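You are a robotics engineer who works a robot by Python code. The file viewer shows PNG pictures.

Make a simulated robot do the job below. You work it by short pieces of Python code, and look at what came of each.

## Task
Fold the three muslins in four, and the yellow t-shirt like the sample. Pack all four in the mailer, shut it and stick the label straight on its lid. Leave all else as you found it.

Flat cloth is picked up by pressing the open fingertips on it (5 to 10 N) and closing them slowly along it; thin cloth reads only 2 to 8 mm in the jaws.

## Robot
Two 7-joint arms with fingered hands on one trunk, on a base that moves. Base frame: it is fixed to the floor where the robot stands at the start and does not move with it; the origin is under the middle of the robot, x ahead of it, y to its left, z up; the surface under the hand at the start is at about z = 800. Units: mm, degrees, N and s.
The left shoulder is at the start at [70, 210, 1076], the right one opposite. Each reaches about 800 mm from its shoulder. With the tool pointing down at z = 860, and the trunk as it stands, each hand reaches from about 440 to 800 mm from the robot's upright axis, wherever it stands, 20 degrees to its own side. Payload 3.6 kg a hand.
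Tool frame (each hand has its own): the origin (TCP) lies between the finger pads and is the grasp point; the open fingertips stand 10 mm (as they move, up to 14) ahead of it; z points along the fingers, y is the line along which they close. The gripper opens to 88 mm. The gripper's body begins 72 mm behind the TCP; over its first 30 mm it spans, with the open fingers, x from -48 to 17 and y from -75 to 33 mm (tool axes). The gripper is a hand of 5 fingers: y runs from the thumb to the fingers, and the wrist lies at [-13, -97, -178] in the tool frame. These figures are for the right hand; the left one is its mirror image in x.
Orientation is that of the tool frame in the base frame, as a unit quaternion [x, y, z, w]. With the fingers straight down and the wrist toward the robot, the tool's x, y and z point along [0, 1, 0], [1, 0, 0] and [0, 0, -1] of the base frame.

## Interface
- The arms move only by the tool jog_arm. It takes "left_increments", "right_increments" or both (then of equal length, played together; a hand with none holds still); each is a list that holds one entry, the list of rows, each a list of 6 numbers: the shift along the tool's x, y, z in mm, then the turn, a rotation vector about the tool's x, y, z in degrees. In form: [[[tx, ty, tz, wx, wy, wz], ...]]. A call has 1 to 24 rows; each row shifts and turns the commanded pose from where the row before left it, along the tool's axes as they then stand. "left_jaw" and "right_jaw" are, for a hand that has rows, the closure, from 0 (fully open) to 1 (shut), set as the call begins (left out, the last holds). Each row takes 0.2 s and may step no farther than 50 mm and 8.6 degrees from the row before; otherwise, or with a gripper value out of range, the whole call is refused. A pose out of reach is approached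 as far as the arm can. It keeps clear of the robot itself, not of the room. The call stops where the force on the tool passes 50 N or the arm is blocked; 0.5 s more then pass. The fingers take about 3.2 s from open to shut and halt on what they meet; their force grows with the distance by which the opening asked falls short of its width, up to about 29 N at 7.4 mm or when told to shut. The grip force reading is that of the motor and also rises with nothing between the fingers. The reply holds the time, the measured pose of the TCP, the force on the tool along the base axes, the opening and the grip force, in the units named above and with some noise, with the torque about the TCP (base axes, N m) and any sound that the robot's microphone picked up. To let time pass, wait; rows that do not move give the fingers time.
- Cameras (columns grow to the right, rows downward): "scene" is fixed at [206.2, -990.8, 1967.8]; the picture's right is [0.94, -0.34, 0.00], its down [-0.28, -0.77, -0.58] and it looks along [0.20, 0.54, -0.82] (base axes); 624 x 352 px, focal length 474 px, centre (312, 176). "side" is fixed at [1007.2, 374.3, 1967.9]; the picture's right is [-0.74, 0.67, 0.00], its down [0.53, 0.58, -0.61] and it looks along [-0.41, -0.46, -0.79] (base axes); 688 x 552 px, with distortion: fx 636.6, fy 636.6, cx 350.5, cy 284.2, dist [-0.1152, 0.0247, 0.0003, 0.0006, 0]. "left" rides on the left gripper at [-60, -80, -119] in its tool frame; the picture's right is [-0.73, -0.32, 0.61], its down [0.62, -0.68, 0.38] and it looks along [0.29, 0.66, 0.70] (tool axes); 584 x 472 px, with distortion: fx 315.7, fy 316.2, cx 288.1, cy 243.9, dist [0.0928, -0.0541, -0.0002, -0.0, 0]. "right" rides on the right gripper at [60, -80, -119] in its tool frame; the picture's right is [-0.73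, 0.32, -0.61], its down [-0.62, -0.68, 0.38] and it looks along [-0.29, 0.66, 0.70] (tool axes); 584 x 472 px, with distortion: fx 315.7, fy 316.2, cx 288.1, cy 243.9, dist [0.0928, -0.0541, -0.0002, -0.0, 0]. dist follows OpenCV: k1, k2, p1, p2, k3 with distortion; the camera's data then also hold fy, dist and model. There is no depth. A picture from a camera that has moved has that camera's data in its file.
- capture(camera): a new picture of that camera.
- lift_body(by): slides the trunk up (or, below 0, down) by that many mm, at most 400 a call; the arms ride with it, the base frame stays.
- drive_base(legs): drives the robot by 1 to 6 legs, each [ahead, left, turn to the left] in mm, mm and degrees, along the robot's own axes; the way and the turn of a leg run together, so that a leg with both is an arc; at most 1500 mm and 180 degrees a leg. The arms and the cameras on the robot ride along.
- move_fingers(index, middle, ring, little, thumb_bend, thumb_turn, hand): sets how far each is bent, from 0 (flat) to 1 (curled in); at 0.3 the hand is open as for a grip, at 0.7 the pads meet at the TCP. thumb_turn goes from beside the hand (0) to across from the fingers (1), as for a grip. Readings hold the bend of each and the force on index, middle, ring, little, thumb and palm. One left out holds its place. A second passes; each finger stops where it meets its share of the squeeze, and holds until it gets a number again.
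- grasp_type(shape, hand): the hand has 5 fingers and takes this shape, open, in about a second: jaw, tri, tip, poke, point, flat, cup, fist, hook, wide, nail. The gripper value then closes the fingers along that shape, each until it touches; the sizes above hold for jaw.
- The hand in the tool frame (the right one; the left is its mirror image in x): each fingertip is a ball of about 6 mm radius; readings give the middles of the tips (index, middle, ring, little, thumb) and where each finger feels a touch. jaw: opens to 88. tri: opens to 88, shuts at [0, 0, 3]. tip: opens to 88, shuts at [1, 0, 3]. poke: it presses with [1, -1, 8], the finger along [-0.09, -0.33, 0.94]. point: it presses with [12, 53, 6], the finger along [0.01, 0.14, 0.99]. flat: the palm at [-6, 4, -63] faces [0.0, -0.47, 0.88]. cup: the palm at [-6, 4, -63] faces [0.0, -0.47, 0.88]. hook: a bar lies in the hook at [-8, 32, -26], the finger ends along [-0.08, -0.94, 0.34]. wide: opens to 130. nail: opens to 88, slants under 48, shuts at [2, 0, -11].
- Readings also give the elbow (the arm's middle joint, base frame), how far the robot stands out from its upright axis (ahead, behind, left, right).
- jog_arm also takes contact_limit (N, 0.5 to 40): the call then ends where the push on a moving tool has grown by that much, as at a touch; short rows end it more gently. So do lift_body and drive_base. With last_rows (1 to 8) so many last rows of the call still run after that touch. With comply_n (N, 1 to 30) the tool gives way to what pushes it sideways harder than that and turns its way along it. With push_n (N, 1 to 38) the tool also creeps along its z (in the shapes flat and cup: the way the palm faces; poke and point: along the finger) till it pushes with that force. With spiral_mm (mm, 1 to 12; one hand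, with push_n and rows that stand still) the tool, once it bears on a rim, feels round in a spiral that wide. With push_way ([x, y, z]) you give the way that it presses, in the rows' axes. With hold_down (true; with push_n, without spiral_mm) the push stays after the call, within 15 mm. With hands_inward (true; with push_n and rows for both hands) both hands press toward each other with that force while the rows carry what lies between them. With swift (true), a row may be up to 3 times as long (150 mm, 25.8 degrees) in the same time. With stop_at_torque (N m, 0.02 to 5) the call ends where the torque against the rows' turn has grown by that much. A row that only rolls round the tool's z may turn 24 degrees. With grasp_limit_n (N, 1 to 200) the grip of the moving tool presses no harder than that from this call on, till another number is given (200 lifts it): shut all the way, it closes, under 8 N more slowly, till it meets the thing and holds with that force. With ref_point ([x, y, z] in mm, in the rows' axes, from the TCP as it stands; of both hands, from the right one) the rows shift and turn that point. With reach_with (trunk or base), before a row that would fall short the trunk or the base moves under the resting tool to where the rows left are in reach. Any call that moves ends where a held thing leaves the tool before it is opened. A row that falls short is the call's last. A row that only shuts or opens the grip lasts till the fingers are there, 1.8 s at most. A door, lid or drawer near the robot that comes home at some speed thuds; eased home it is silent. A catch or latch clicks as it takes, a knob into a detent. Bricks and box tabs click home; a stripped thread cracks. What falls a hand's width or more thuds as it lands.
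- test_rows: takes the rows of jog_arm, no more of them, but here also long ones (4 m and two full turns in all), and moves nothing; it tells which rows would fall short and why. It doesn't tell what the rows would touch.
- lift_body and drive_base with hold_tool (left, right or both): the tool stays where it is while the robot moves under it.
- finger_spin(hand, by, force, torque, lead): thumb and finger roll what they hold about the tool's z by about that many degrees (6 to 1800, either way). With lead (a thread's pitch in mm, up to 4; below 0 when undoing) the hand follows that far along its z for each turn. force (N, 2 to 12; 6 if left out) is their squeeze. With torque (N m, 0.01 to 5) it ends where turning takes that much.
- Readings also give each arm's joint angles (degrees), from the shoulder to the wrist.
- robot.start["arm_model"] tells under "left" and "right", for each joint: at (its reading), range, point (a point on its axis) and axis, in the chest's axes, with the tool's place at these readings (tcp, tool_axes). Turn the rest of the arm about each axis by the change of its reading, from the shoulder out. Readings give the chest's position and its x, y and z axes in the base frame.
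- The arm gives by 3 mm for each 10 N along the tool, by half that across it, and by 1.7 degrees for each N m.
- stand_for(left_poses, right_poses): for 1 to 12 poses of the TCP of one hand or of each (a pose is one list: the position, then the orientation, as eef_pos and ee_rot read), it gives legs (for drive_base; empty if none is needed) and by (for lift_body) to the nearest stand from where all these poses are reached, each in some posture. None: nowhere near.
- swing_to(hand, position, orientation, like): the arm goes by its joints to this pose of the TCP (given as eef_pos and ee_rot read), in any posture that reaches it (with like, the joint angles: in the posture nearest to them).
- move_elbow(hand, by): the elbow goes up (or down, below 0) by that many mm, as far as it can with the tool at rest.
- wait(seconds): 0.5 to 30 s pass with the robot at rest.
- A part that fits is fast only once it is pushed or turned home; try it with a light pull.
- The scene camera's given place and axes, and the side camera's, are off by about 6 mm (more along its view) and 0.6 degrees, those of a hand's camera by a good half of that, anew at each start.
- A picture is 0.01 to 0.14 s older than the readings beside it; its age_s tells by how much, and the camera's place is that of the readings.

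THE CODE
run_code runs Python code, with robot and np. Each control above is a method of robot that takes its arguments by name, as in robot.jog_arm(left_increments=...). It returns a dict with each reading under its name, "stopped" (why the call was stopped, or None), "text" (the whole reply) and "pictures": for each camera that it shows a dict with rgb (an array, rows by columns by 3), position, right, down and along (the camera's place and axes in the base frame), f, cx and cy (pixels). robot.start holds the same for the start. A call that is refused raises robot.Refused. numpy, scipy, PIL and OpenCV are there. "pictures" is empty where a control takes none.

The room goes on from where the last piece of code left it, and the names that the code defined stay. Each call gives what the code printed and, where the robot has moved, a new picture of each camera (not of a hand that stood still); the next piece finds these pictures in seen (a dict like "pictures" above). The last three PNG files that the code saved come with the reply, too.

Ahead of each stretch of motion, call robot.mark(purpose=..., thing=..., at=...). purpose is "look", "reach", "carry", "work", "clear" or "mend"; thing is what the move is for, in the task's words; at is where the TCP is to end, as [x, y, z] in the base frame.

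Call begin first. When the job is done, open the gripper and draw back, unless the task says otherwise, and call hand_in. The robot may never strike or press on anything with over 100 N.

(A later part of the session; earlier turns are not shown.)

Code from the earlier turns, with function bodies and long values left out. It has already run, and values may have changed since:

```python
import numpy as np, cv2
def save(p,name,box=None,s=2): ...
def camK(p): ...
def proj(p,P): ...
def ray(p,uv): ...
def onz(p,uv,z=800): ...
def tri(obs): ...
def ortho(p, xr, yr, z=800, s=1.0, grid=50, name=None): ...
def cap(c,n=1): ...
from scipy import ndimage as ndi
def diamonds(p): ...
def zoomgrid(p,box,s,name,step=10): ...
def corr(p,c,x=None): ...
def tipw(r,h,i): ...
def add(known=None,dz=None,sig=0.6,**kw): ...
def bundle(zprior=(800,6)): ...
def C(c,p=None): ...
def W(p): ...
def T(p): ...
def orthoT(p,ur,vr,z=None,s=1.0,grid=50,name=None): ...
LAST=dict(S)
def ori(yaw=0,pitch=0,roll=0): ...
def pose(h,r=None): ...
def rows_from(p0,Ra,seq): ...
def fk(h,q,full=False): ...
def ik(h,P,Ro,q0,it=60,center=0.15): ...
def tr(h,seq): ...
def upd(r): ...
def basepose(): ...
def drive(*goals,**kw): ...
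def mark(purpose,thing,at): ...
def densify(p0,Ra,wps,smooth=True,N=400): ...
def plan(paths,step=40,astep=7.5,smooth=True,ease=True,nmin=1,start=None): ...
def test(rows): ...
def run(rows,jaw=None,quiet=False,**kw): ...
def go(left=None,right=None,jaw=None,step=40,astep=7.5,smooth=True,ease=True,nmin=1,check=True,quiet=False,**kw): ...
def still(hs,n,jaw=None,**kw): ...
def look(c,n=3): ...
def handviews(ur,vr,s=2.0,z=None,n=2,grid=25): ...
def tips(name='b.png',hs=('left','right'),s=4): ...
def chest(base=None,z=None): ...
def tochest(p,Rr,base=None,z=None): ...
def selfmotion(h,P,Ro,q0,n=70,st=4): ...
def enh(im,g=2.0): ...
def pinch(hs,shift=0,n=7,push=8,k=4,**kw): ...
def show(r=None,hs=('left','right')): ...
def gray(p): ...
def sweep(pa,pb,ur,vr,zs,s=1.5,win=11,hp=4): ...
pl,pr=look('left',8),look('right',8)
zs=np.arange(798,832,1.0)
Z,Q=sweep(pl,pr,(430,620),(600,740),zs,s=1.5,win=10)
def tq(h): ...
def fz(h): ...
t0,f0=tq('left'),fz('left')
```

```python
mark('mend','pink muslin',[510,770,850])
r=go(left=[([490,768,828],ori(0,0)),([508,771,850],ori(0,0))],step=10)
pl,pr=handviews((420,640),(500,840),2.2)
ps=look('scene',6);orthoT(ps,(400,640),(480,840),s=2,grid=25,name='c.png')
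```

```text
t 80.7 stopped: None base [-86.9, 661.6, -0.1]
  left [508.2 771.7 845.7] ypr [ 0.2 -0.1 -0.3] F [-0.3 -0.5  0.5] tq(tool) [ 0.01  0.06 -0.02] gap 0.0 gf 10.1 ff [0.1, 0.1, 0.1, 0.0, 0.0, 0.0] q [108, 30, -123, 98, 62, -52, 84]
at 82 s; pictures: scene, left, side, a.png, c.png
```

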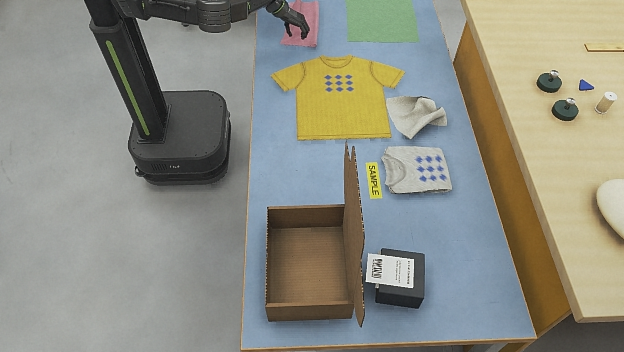

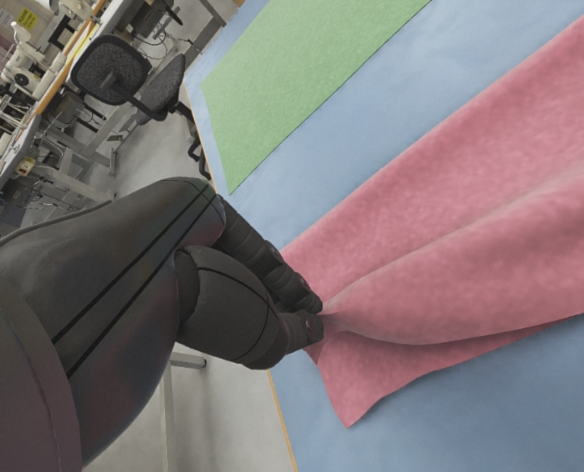

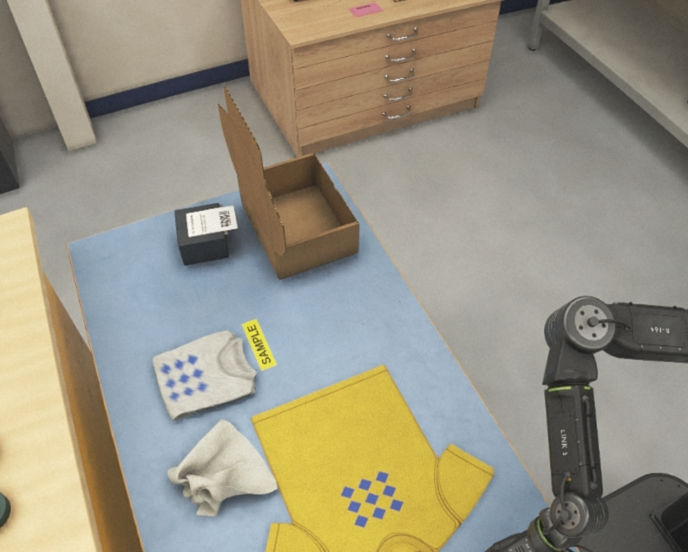

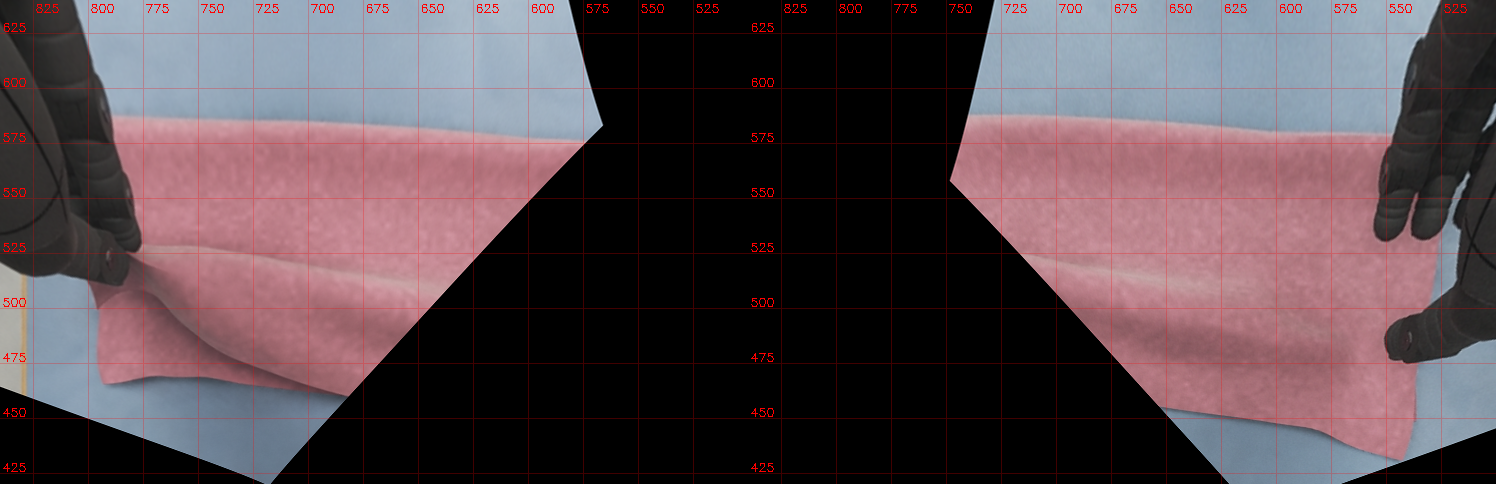

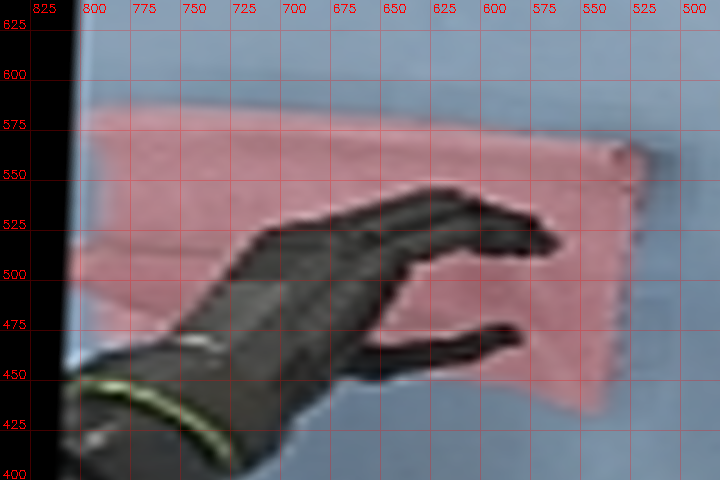

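```python
mark('mend','pink muslin',[455,558,811])
r=go(right=[([458,558,828],ori(0,0.5)),([455,558,816],ori(0,0.5))],jaw=0.78,step=14,quiet=True)
def press(hs,push=9,n=5):
    t0={h:tq(h) for h in hs};f0={h:fz(h) for h in hs}
    r=still(hs,n,push_n=push)
    out={}
    for h in hs:
        out[h]=-(tq(h)[0]-t0[h][0])/max(fz(h)-f0[h],1)*1000
        print(h,'push',round(fz(h)-f0[h],1),'arm toward fingers',round(out[h],1),'half span',round((LAST[h+'_finger_gap']+12)/2,1))
    return out
press(['right'])
tips('a.png',('right',))
```

```text
t 85.3 stopped: None base [-86.9, 661.5, -0.1]
  right [455.3 558.2 811.3] ypr [-0.   0.7 -0.2] F [-1.  -0.7  8.8] tq(tool) [-0.1  -0.04  0.02] gap 18.5 gf 0.2 ff [0.0, 0.0, 0.0, 0.0, 0.1, 0.1] q [98, 35, -116, 110, 48, -63, 91]
right push 8.2 arm toward fingers 5.0 half span 15.2
at 86 s; pictures: scene, right, side, a.png
```

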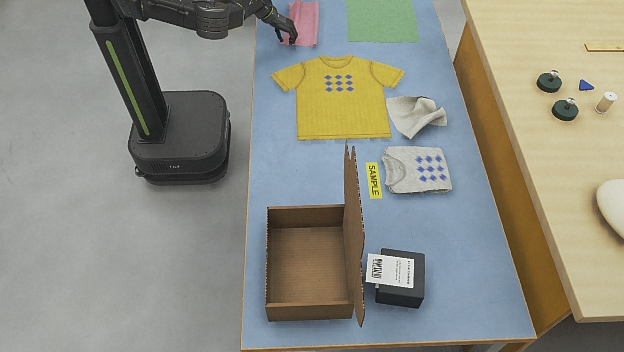

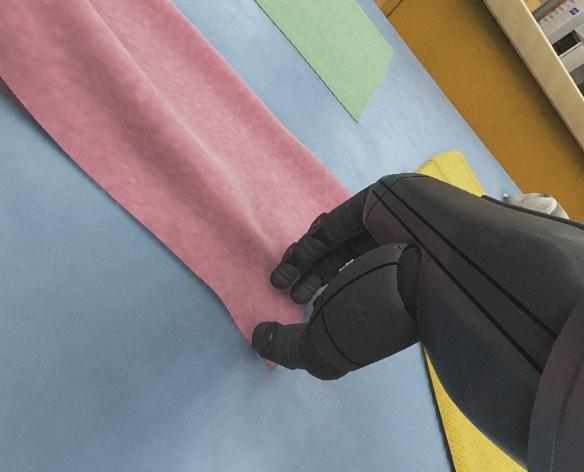

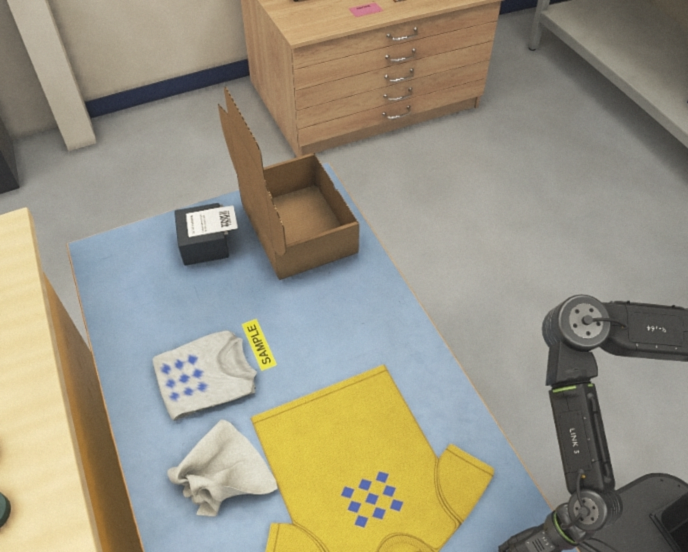

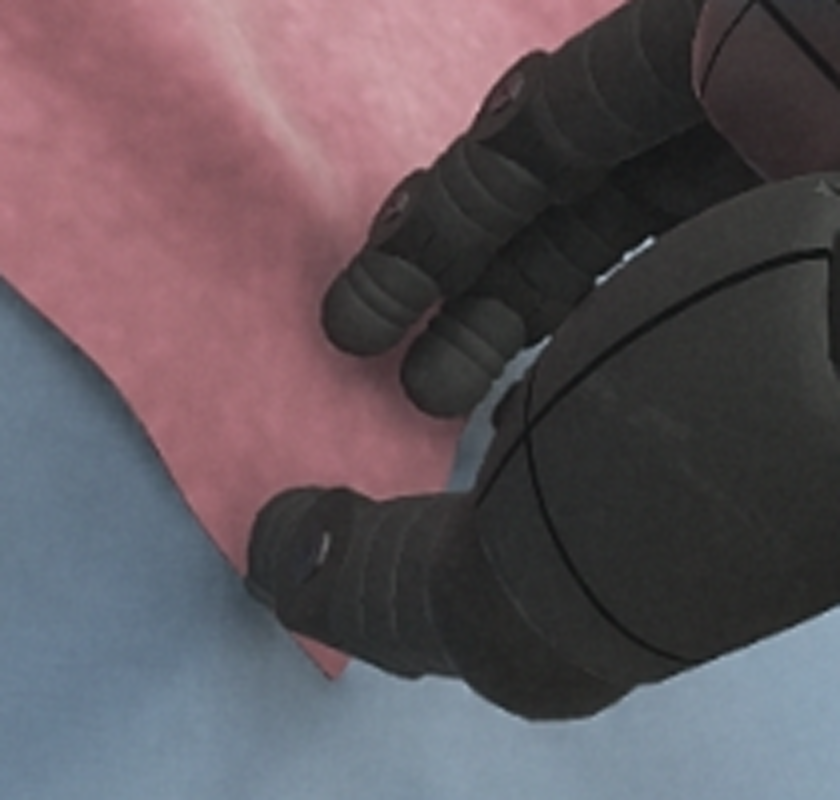

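```python
r=pinch(['right'],10,push=9)
print(LAST['right_fingertips'])
tips('b.png',('right',))
r=go(right=[([471,558,830],ori(0,0)),([490,556,848],ori(0,0))],step=10)
pl,pr=handviews((420,640),(500,840),2.2)
ps=look('scene',6);orthoT(ps,(400,640),(480,840),s=2,grid=25,name='c.png')
```

```text
t 90.8 stopped: stopped in row 4 (right hand): the held thing left the tool; the commanded pose is now the measured one base [-86.9, 661.6, -0.1]
  right [460.8 559.1 811.4] ypr [ 0.1  0.8 -0. ] F [-0.8 -0.1  6.5] tq(tool) [-0.18 -0.05  0.03] gap 0.0 gf 0.1 ff [0.0, 0.1, 0.0, 0.0, 0.0, 0.0] q [98, 35, -115, 109, 48, -62, 90]
  | stopped in row 4 (right hand): the held thing left the tool; the commanded pose is now the measured one
[[5.2, 7.5, 3.2], [-9.3, 4.6, 3.0], [-22.5, 2.2, 0.2], [-36.5, 4.4, -9.8], [0.6, -3.2, 2.0]]
t 93.4 stopped: None base [-86.9, 661.6, -0.1]
  right [489.6 555.2 846. ] ypr [ 0.1 -0.1 -0.1] F [-1.5  0.5  0.1] tq(tool) [-0.18 -0.09  0.06] gap 0.0 gf 3.2 ff [0.0, 0.0, 0.0, 0.0, 0.1, 0.0] q [100, 34, -112, 103, 56, -62, 82]
at 95 s; pictures: scene, right, side, b.png, a.png, c.png
```

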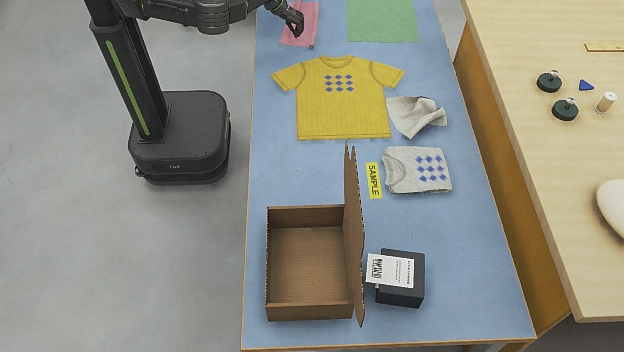

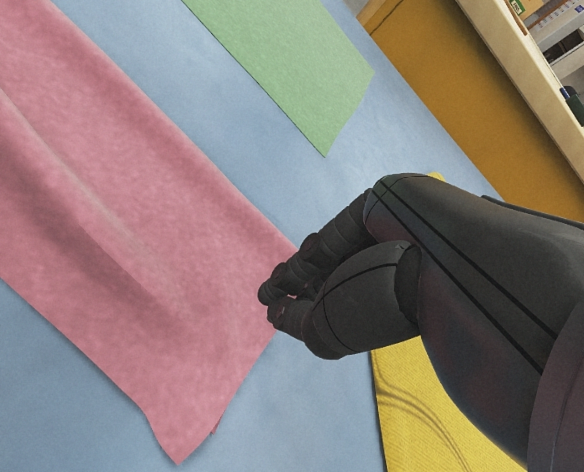

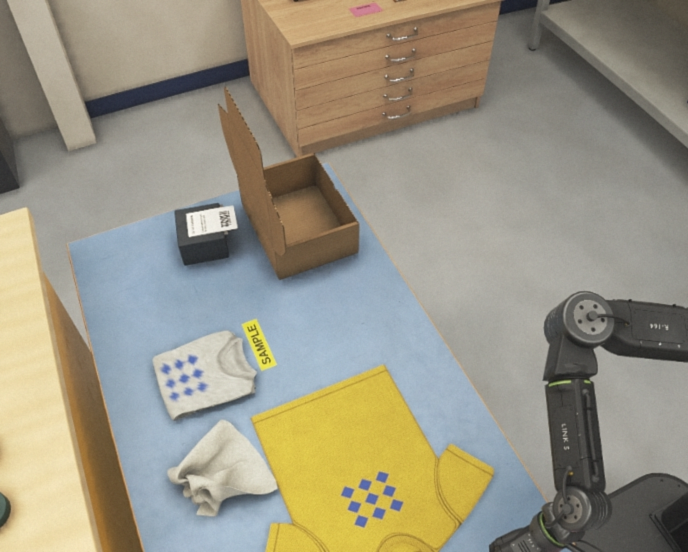

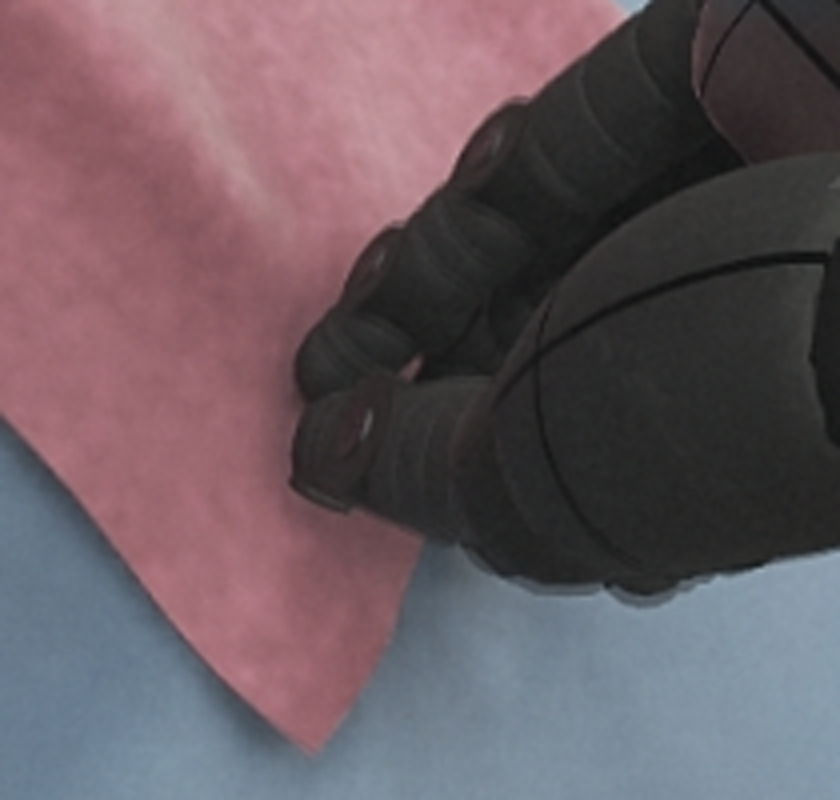

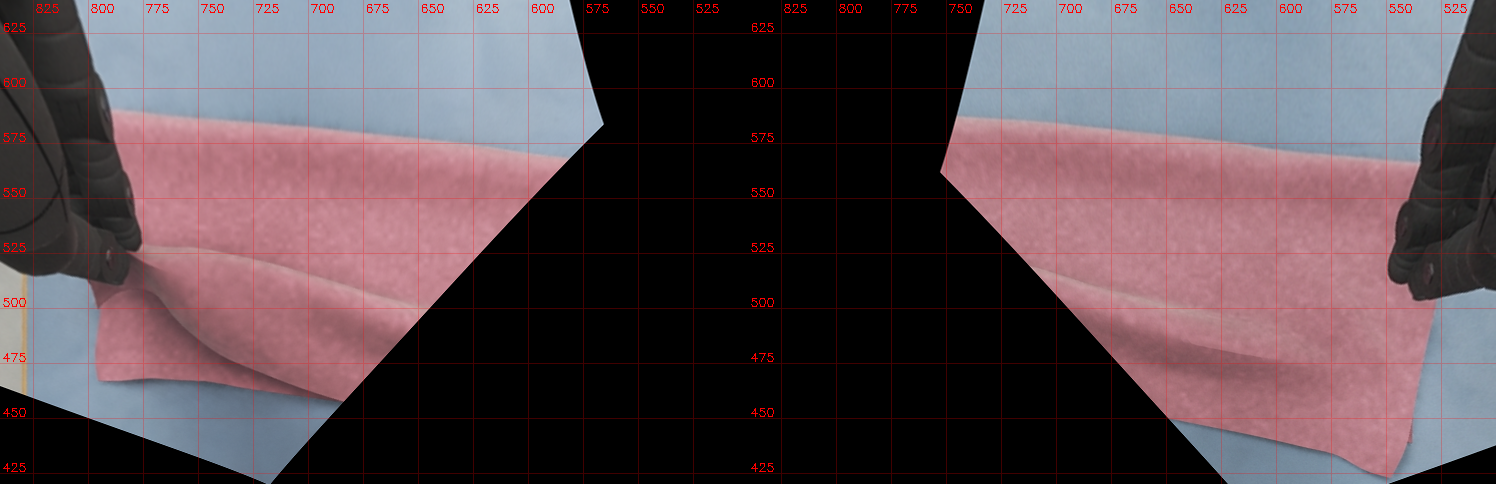

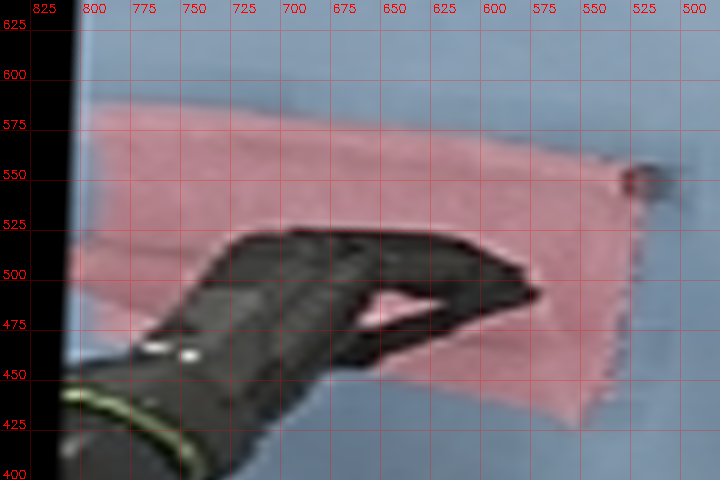

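```python
mark('mend','pink muslin',[448,560,811])
r=go(right=[([452,559,832],ori(0,1.3)),([448,560,816],ori(0,1.3))],jaw=0.76,step=14,nmin=6,quiet=True)
press(['right'],12)
print(LAST['right_fingertips'])
r=pinch(['right'],10,push=12)
print(LAST['right_fingertips'])
tips('b.png',('right',))
```

```text
t 98.1 stopped: None base [-86.9, 661.5, -0.1]
  right [448.5 560.9 811.1] ypr [0.1 1.1 0. ] F [-2.5 -0.6 14.1] tq(tool) [ 0.01 -0.09  0.05] gap 21.3 gf 0.1 ff [0.1, 0.0, 0.1, 0.1, 0.5, 0.1] q [97, 36, -115, 111, 46, -64, 92]
right push 14.2 arm toward fingers -8.3 half span 16.6
[[5.2, 15.2, 3.0], [-8.8, 16.4, 2.6], [-22.6, 17.0, 0.0], [-36.2, 17.7, -10.5], [-1.2, -17.7, 3.3]]
t 100.2 stopped: None base [-86.9, 661.5, -0.1]
  right [457.9 560.4 810.7] ypr [ 0.1  1.1 -0.1] F [-1.8  0.8  9.2] tq(tool) [-0.17 -0.1   0.04] gap 0.0 gf 9.6 ff [0.1, 0.1, 0.0, 0.0, 0.0, 0.0] q [97, 35, -115, 109, 47, -63, 91]
[[5.9, -2.8, 2.1], [-8.3, 1.2, 2.8], [-22.5, -1.5, 0.8], [-36.1, -0.1, -10.7], [-0.1, -8.2, 1.1]]
at 100 s; pictures: scene, right, side, b.png
```

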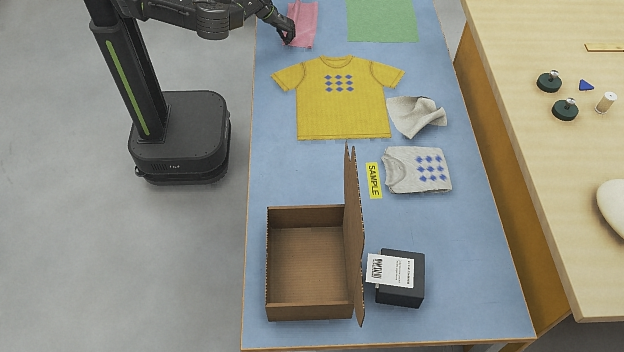

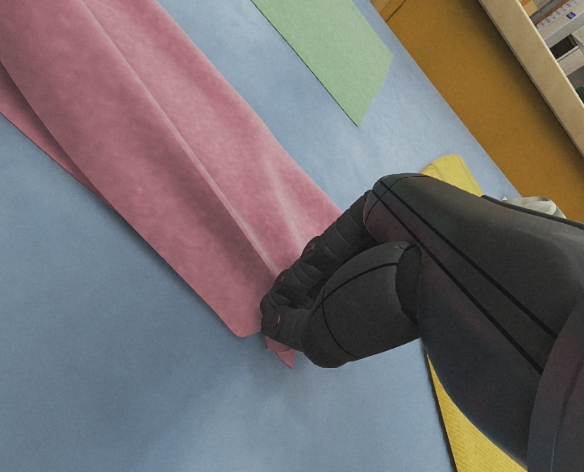

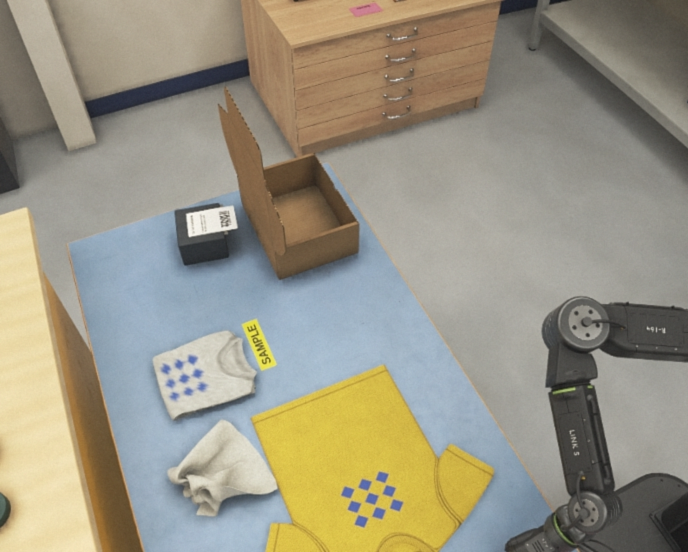

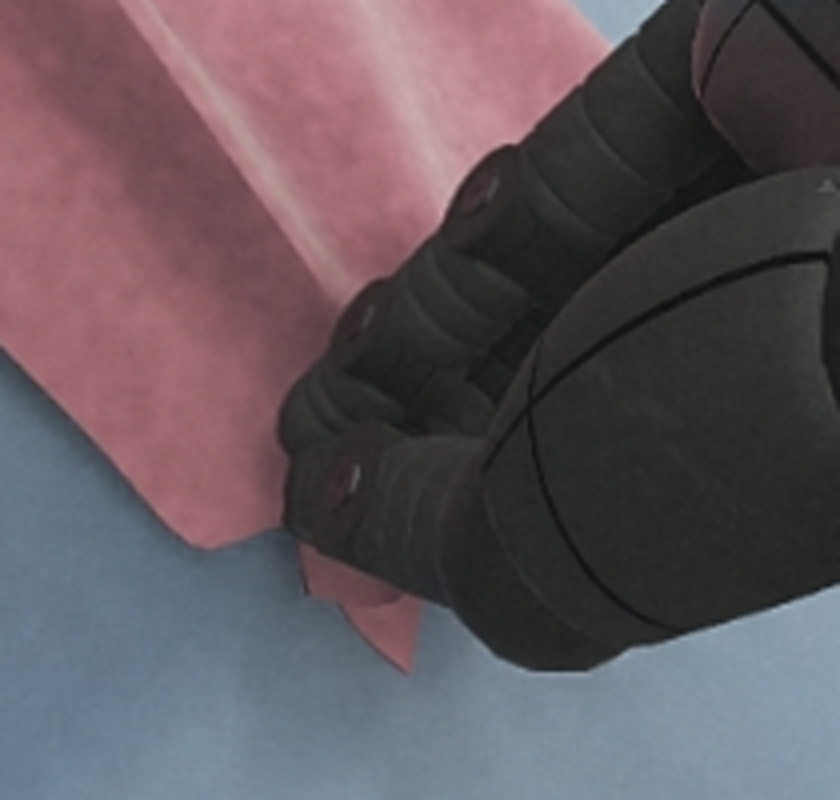

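```python
r=go(right=[([463,559,830],ori(0,0)),([482,554,850],ori(0,0))],step=10)
pl,pr=handviews((400,640),(500,840),2.2)
ps=look('scene',6);orthoT(ps,(400,640),(480,840),s=2,grid=25,name='c.png')
```

```text
t 106.2 stopped: None base [-86.9, 661.6, -0.1]
  right [482.  553.8 845.5] ypr [-0.4  0.2 -0.1] F [-0.5  0.5  0.1] tq(tool) [-0.05 -0.07  0.04] gap 0.0 gf 9.8 ff [0.0, 0.1, 0.0, 0.0, 0.0, 0.1] q [100, 35, -112, 105, 55, -63, 83]
at 108 s; pictures: scene, right, side, a.png, c.png
```

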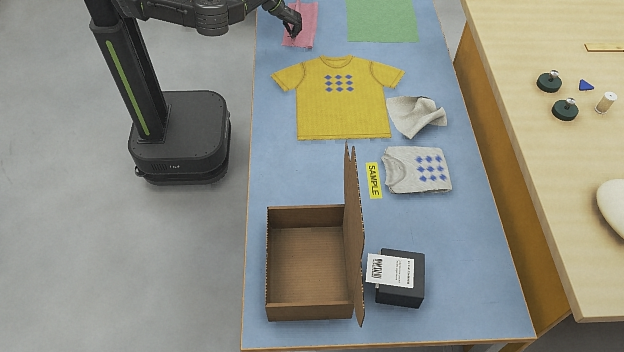

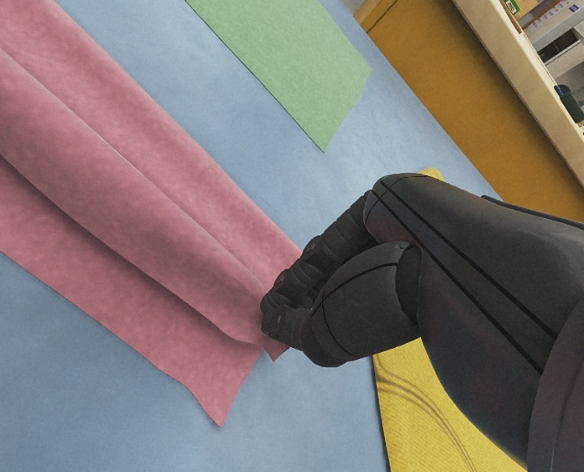

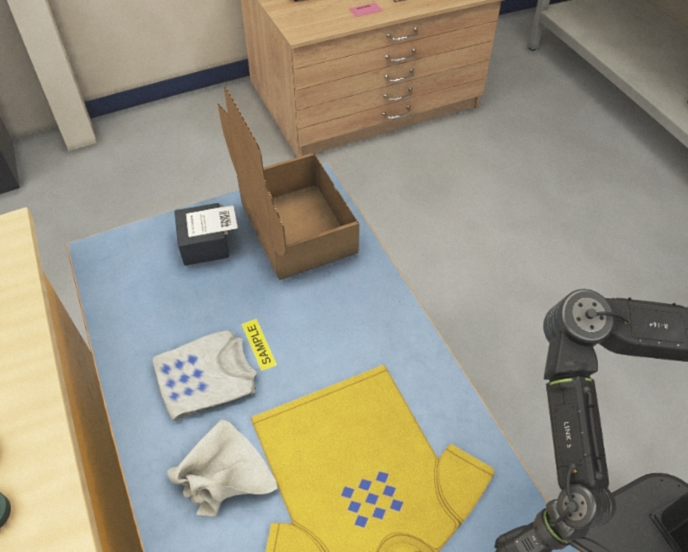

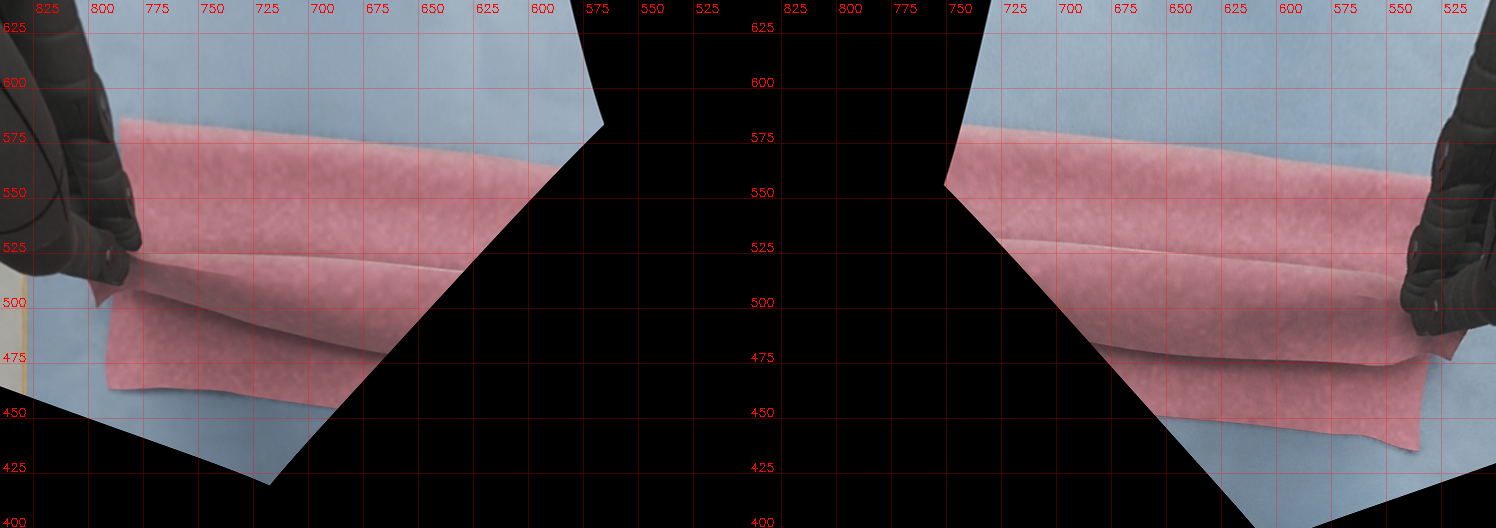

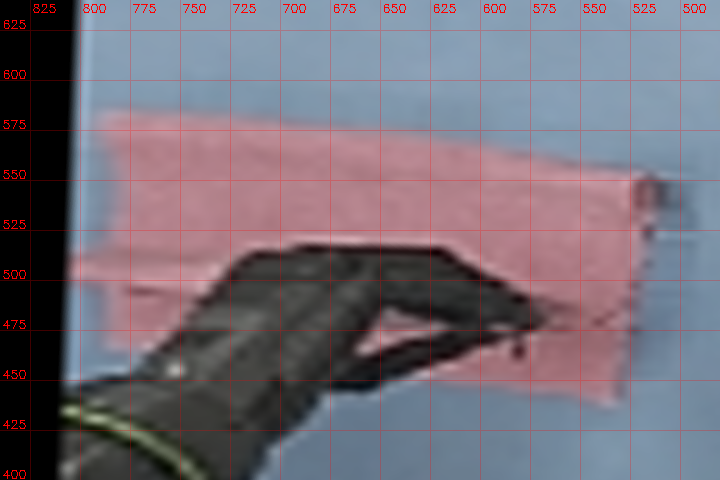

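```python
mark('work','pink muslin',[572,652,898])
r=go(left=[([545,770,875],ori(-3,0)),([588,765,896],ori(-6,0))],right=[([515,547,877],ori(-3,0)),([558,540,900],ori(-6,0))],step=14)
pl,pr=handviews((400,680),(500,840),2.2)
ps=look('scene',6);orthoT(ps,(400,640),(480,840),s=2,grid=25,name='c.png')
```

```text
t 109.7 stopped: None base [-86.9, 661.6, -0.1]
  left [587.9 764.6 896.1] ypr [-5.8  0.1  0.1] F [-0.6 -2.9 -0.3] tq(tool) [-0.06  0.07 -0.07] gap 0.0 gf 9.3 ff [0.1, 0.1, 0.0, 0.1, 0.1, 0.0] q [107, 23, -118, 74, 80, -48, 55]
  right [558.4 540.  900.4] ypr [-5.6 -0.4  0.5] F [-0.9  2.8  0.2] tq(tool) [-0.13 -0.04  0.07] gap 0.0 gf 10.0 ff [0.1, 0.0, 0.0, 0.1, 0.1, 0.0] q [103, 30, -108, 85, 67, -62, 70]
at 110 s; pictures: scene, right, left, side, a.png, c.png
```

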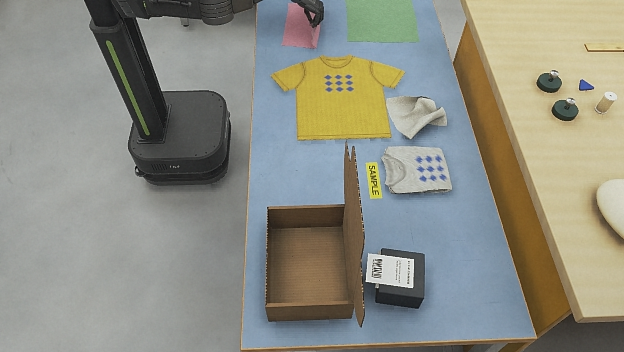

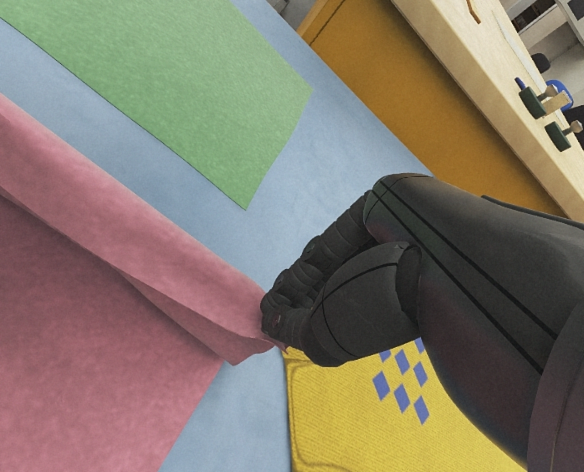

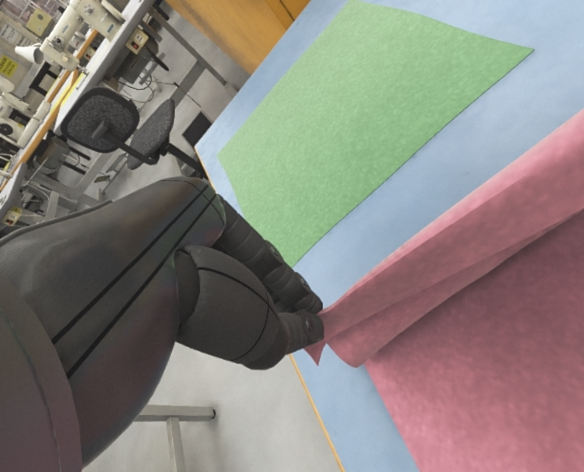

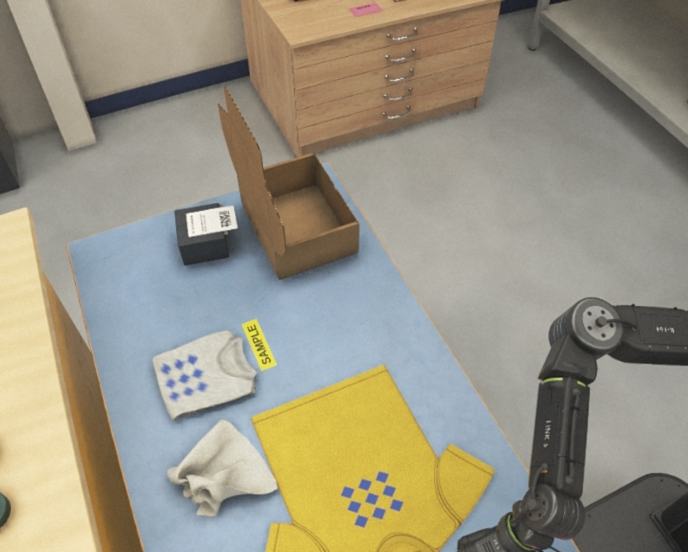

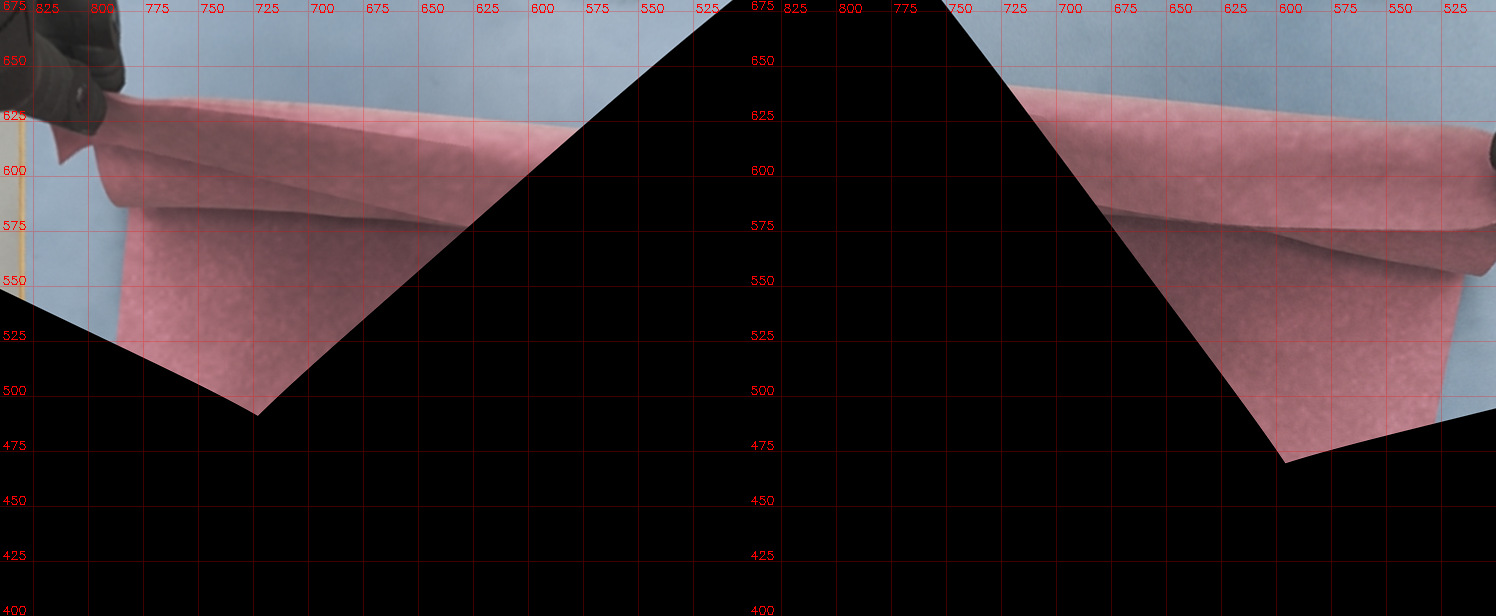

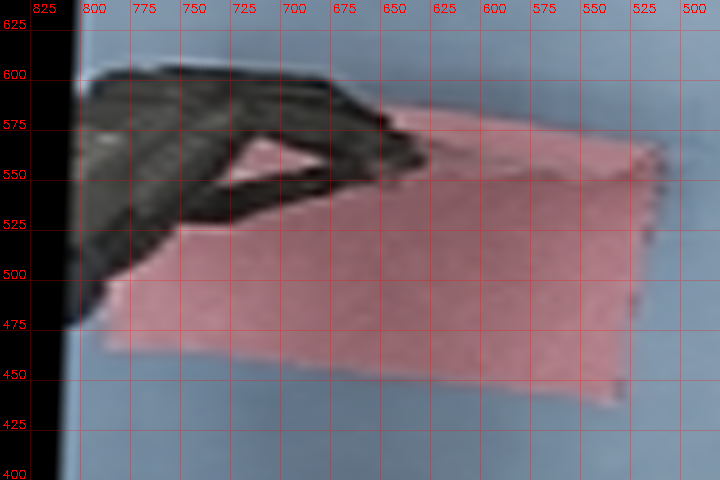

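```python
mark('work','pink muslin',[495,661,824])
r=go(left=[([549,768,858],ori(-6,3)),([510,772,824],ori(-6,5))],right=[([517,546,860],ori(-6,3)),([479,550,825],ori(-6,5))],step=12)
pl,pr=handviews((400,640),(500,840),2.2)
ps=look('scene',6);orthoT(ps,(400,640),(480,840),s=2,grid=25,name='c.png')
```

```text
t 113.1 stopped: None base [-86.9, 661.6, -0.1]
  left [510.2 772.2 823.7] ypr [-6.   5.1 -0. ] F [-0.7 -2.2  0.6] tq(tool) [-0.    0.11 -0.08] gap 0.0 gf 10.5 ff [0.0, 0.0, 0.0, 0.1, 0.1, 0.0] q [104, 32, -123, 100, 49, -48, 86]
  right [479.5 549.7 824.2] ypr [-6.2  5.2 -0.1] F [-0.8  2.3  0.2] tq(tool) [-0.11 -0.09  0.05] gap 0.0 gf 9.6 ff [0.0, 0.0, 0.0, 0.0, 0.1, 0.1] q [98, 34, -115, 108, 44, -67, 97]
at 113 s; pictures: scene, right, left, side, a.png, c.png
```

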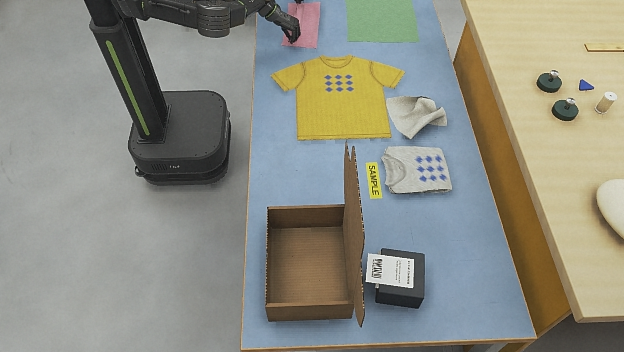

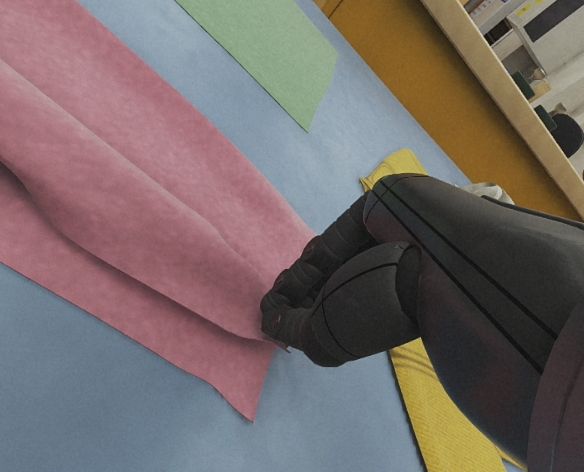

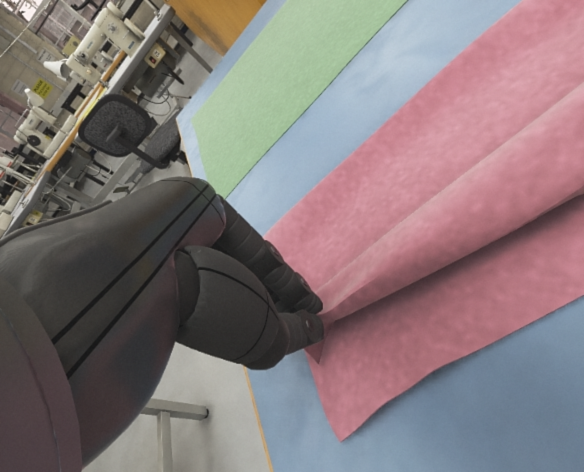

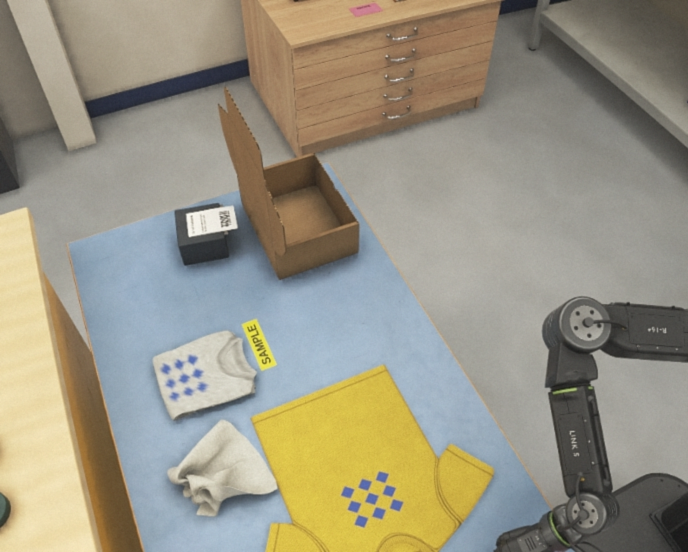

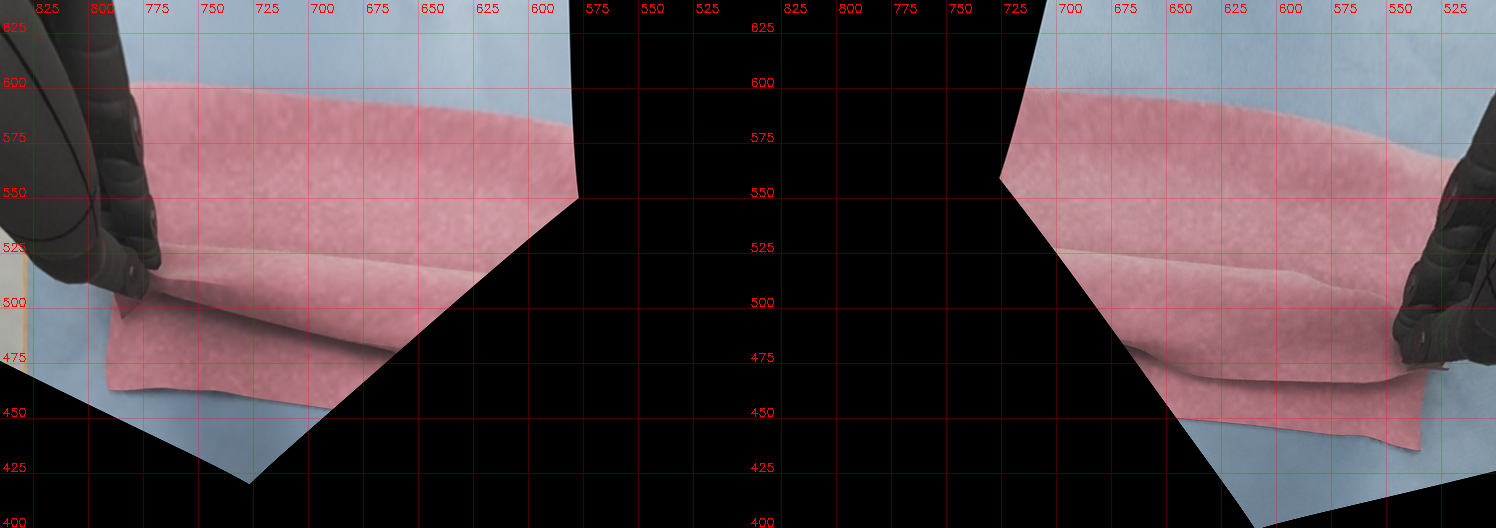

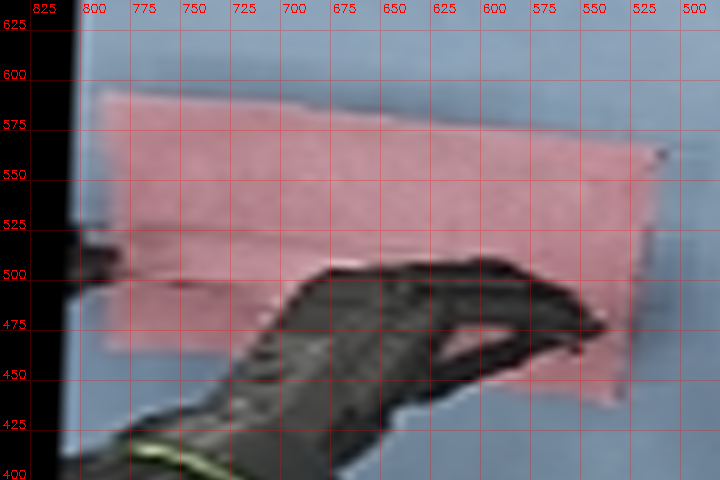

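```python
r=go(left=[([479,773,820],ori(-6,5))],right=[([451,554,820],ori(-6,5))],step=8)
pl,pr=handviews((400,640),(500,840),2.2)
ps=look('scene',6);orthoT(ps,(400,640),(480,840),s=2,grid=25,name='c.png')
```

```text
t 114.7 stopped: None base [-86.9, 661.6, -0.1]
  left [479.2 773.5 820.3] ypr [-6.   5.1 -0. ] F [-0.5 -1.6  0.3] tq(tool) [-0.04  0.18 -0.09] gap 0.0 gf 9.7 ff [0.2, 0.0, 0.0, 0.0, 0.1, 0.1] q [104, 35, -124, 108, 45, -52, 91]
  right [450.5 553.9 819.6] ypr [-5.9  4.9 -0.1] F [-0.6  1.   0.3] tq(tool) [-0.06 -0.07  0.04] gap 0.0 gf 10.0 ff [0.0, 0.1, 0.0, 0.1, 0.1, 0.1] q [97, 36, -115, 114, 42, -70, 100]
at 115 s; pictures: scene, right, left, side, a.png, c.png
```

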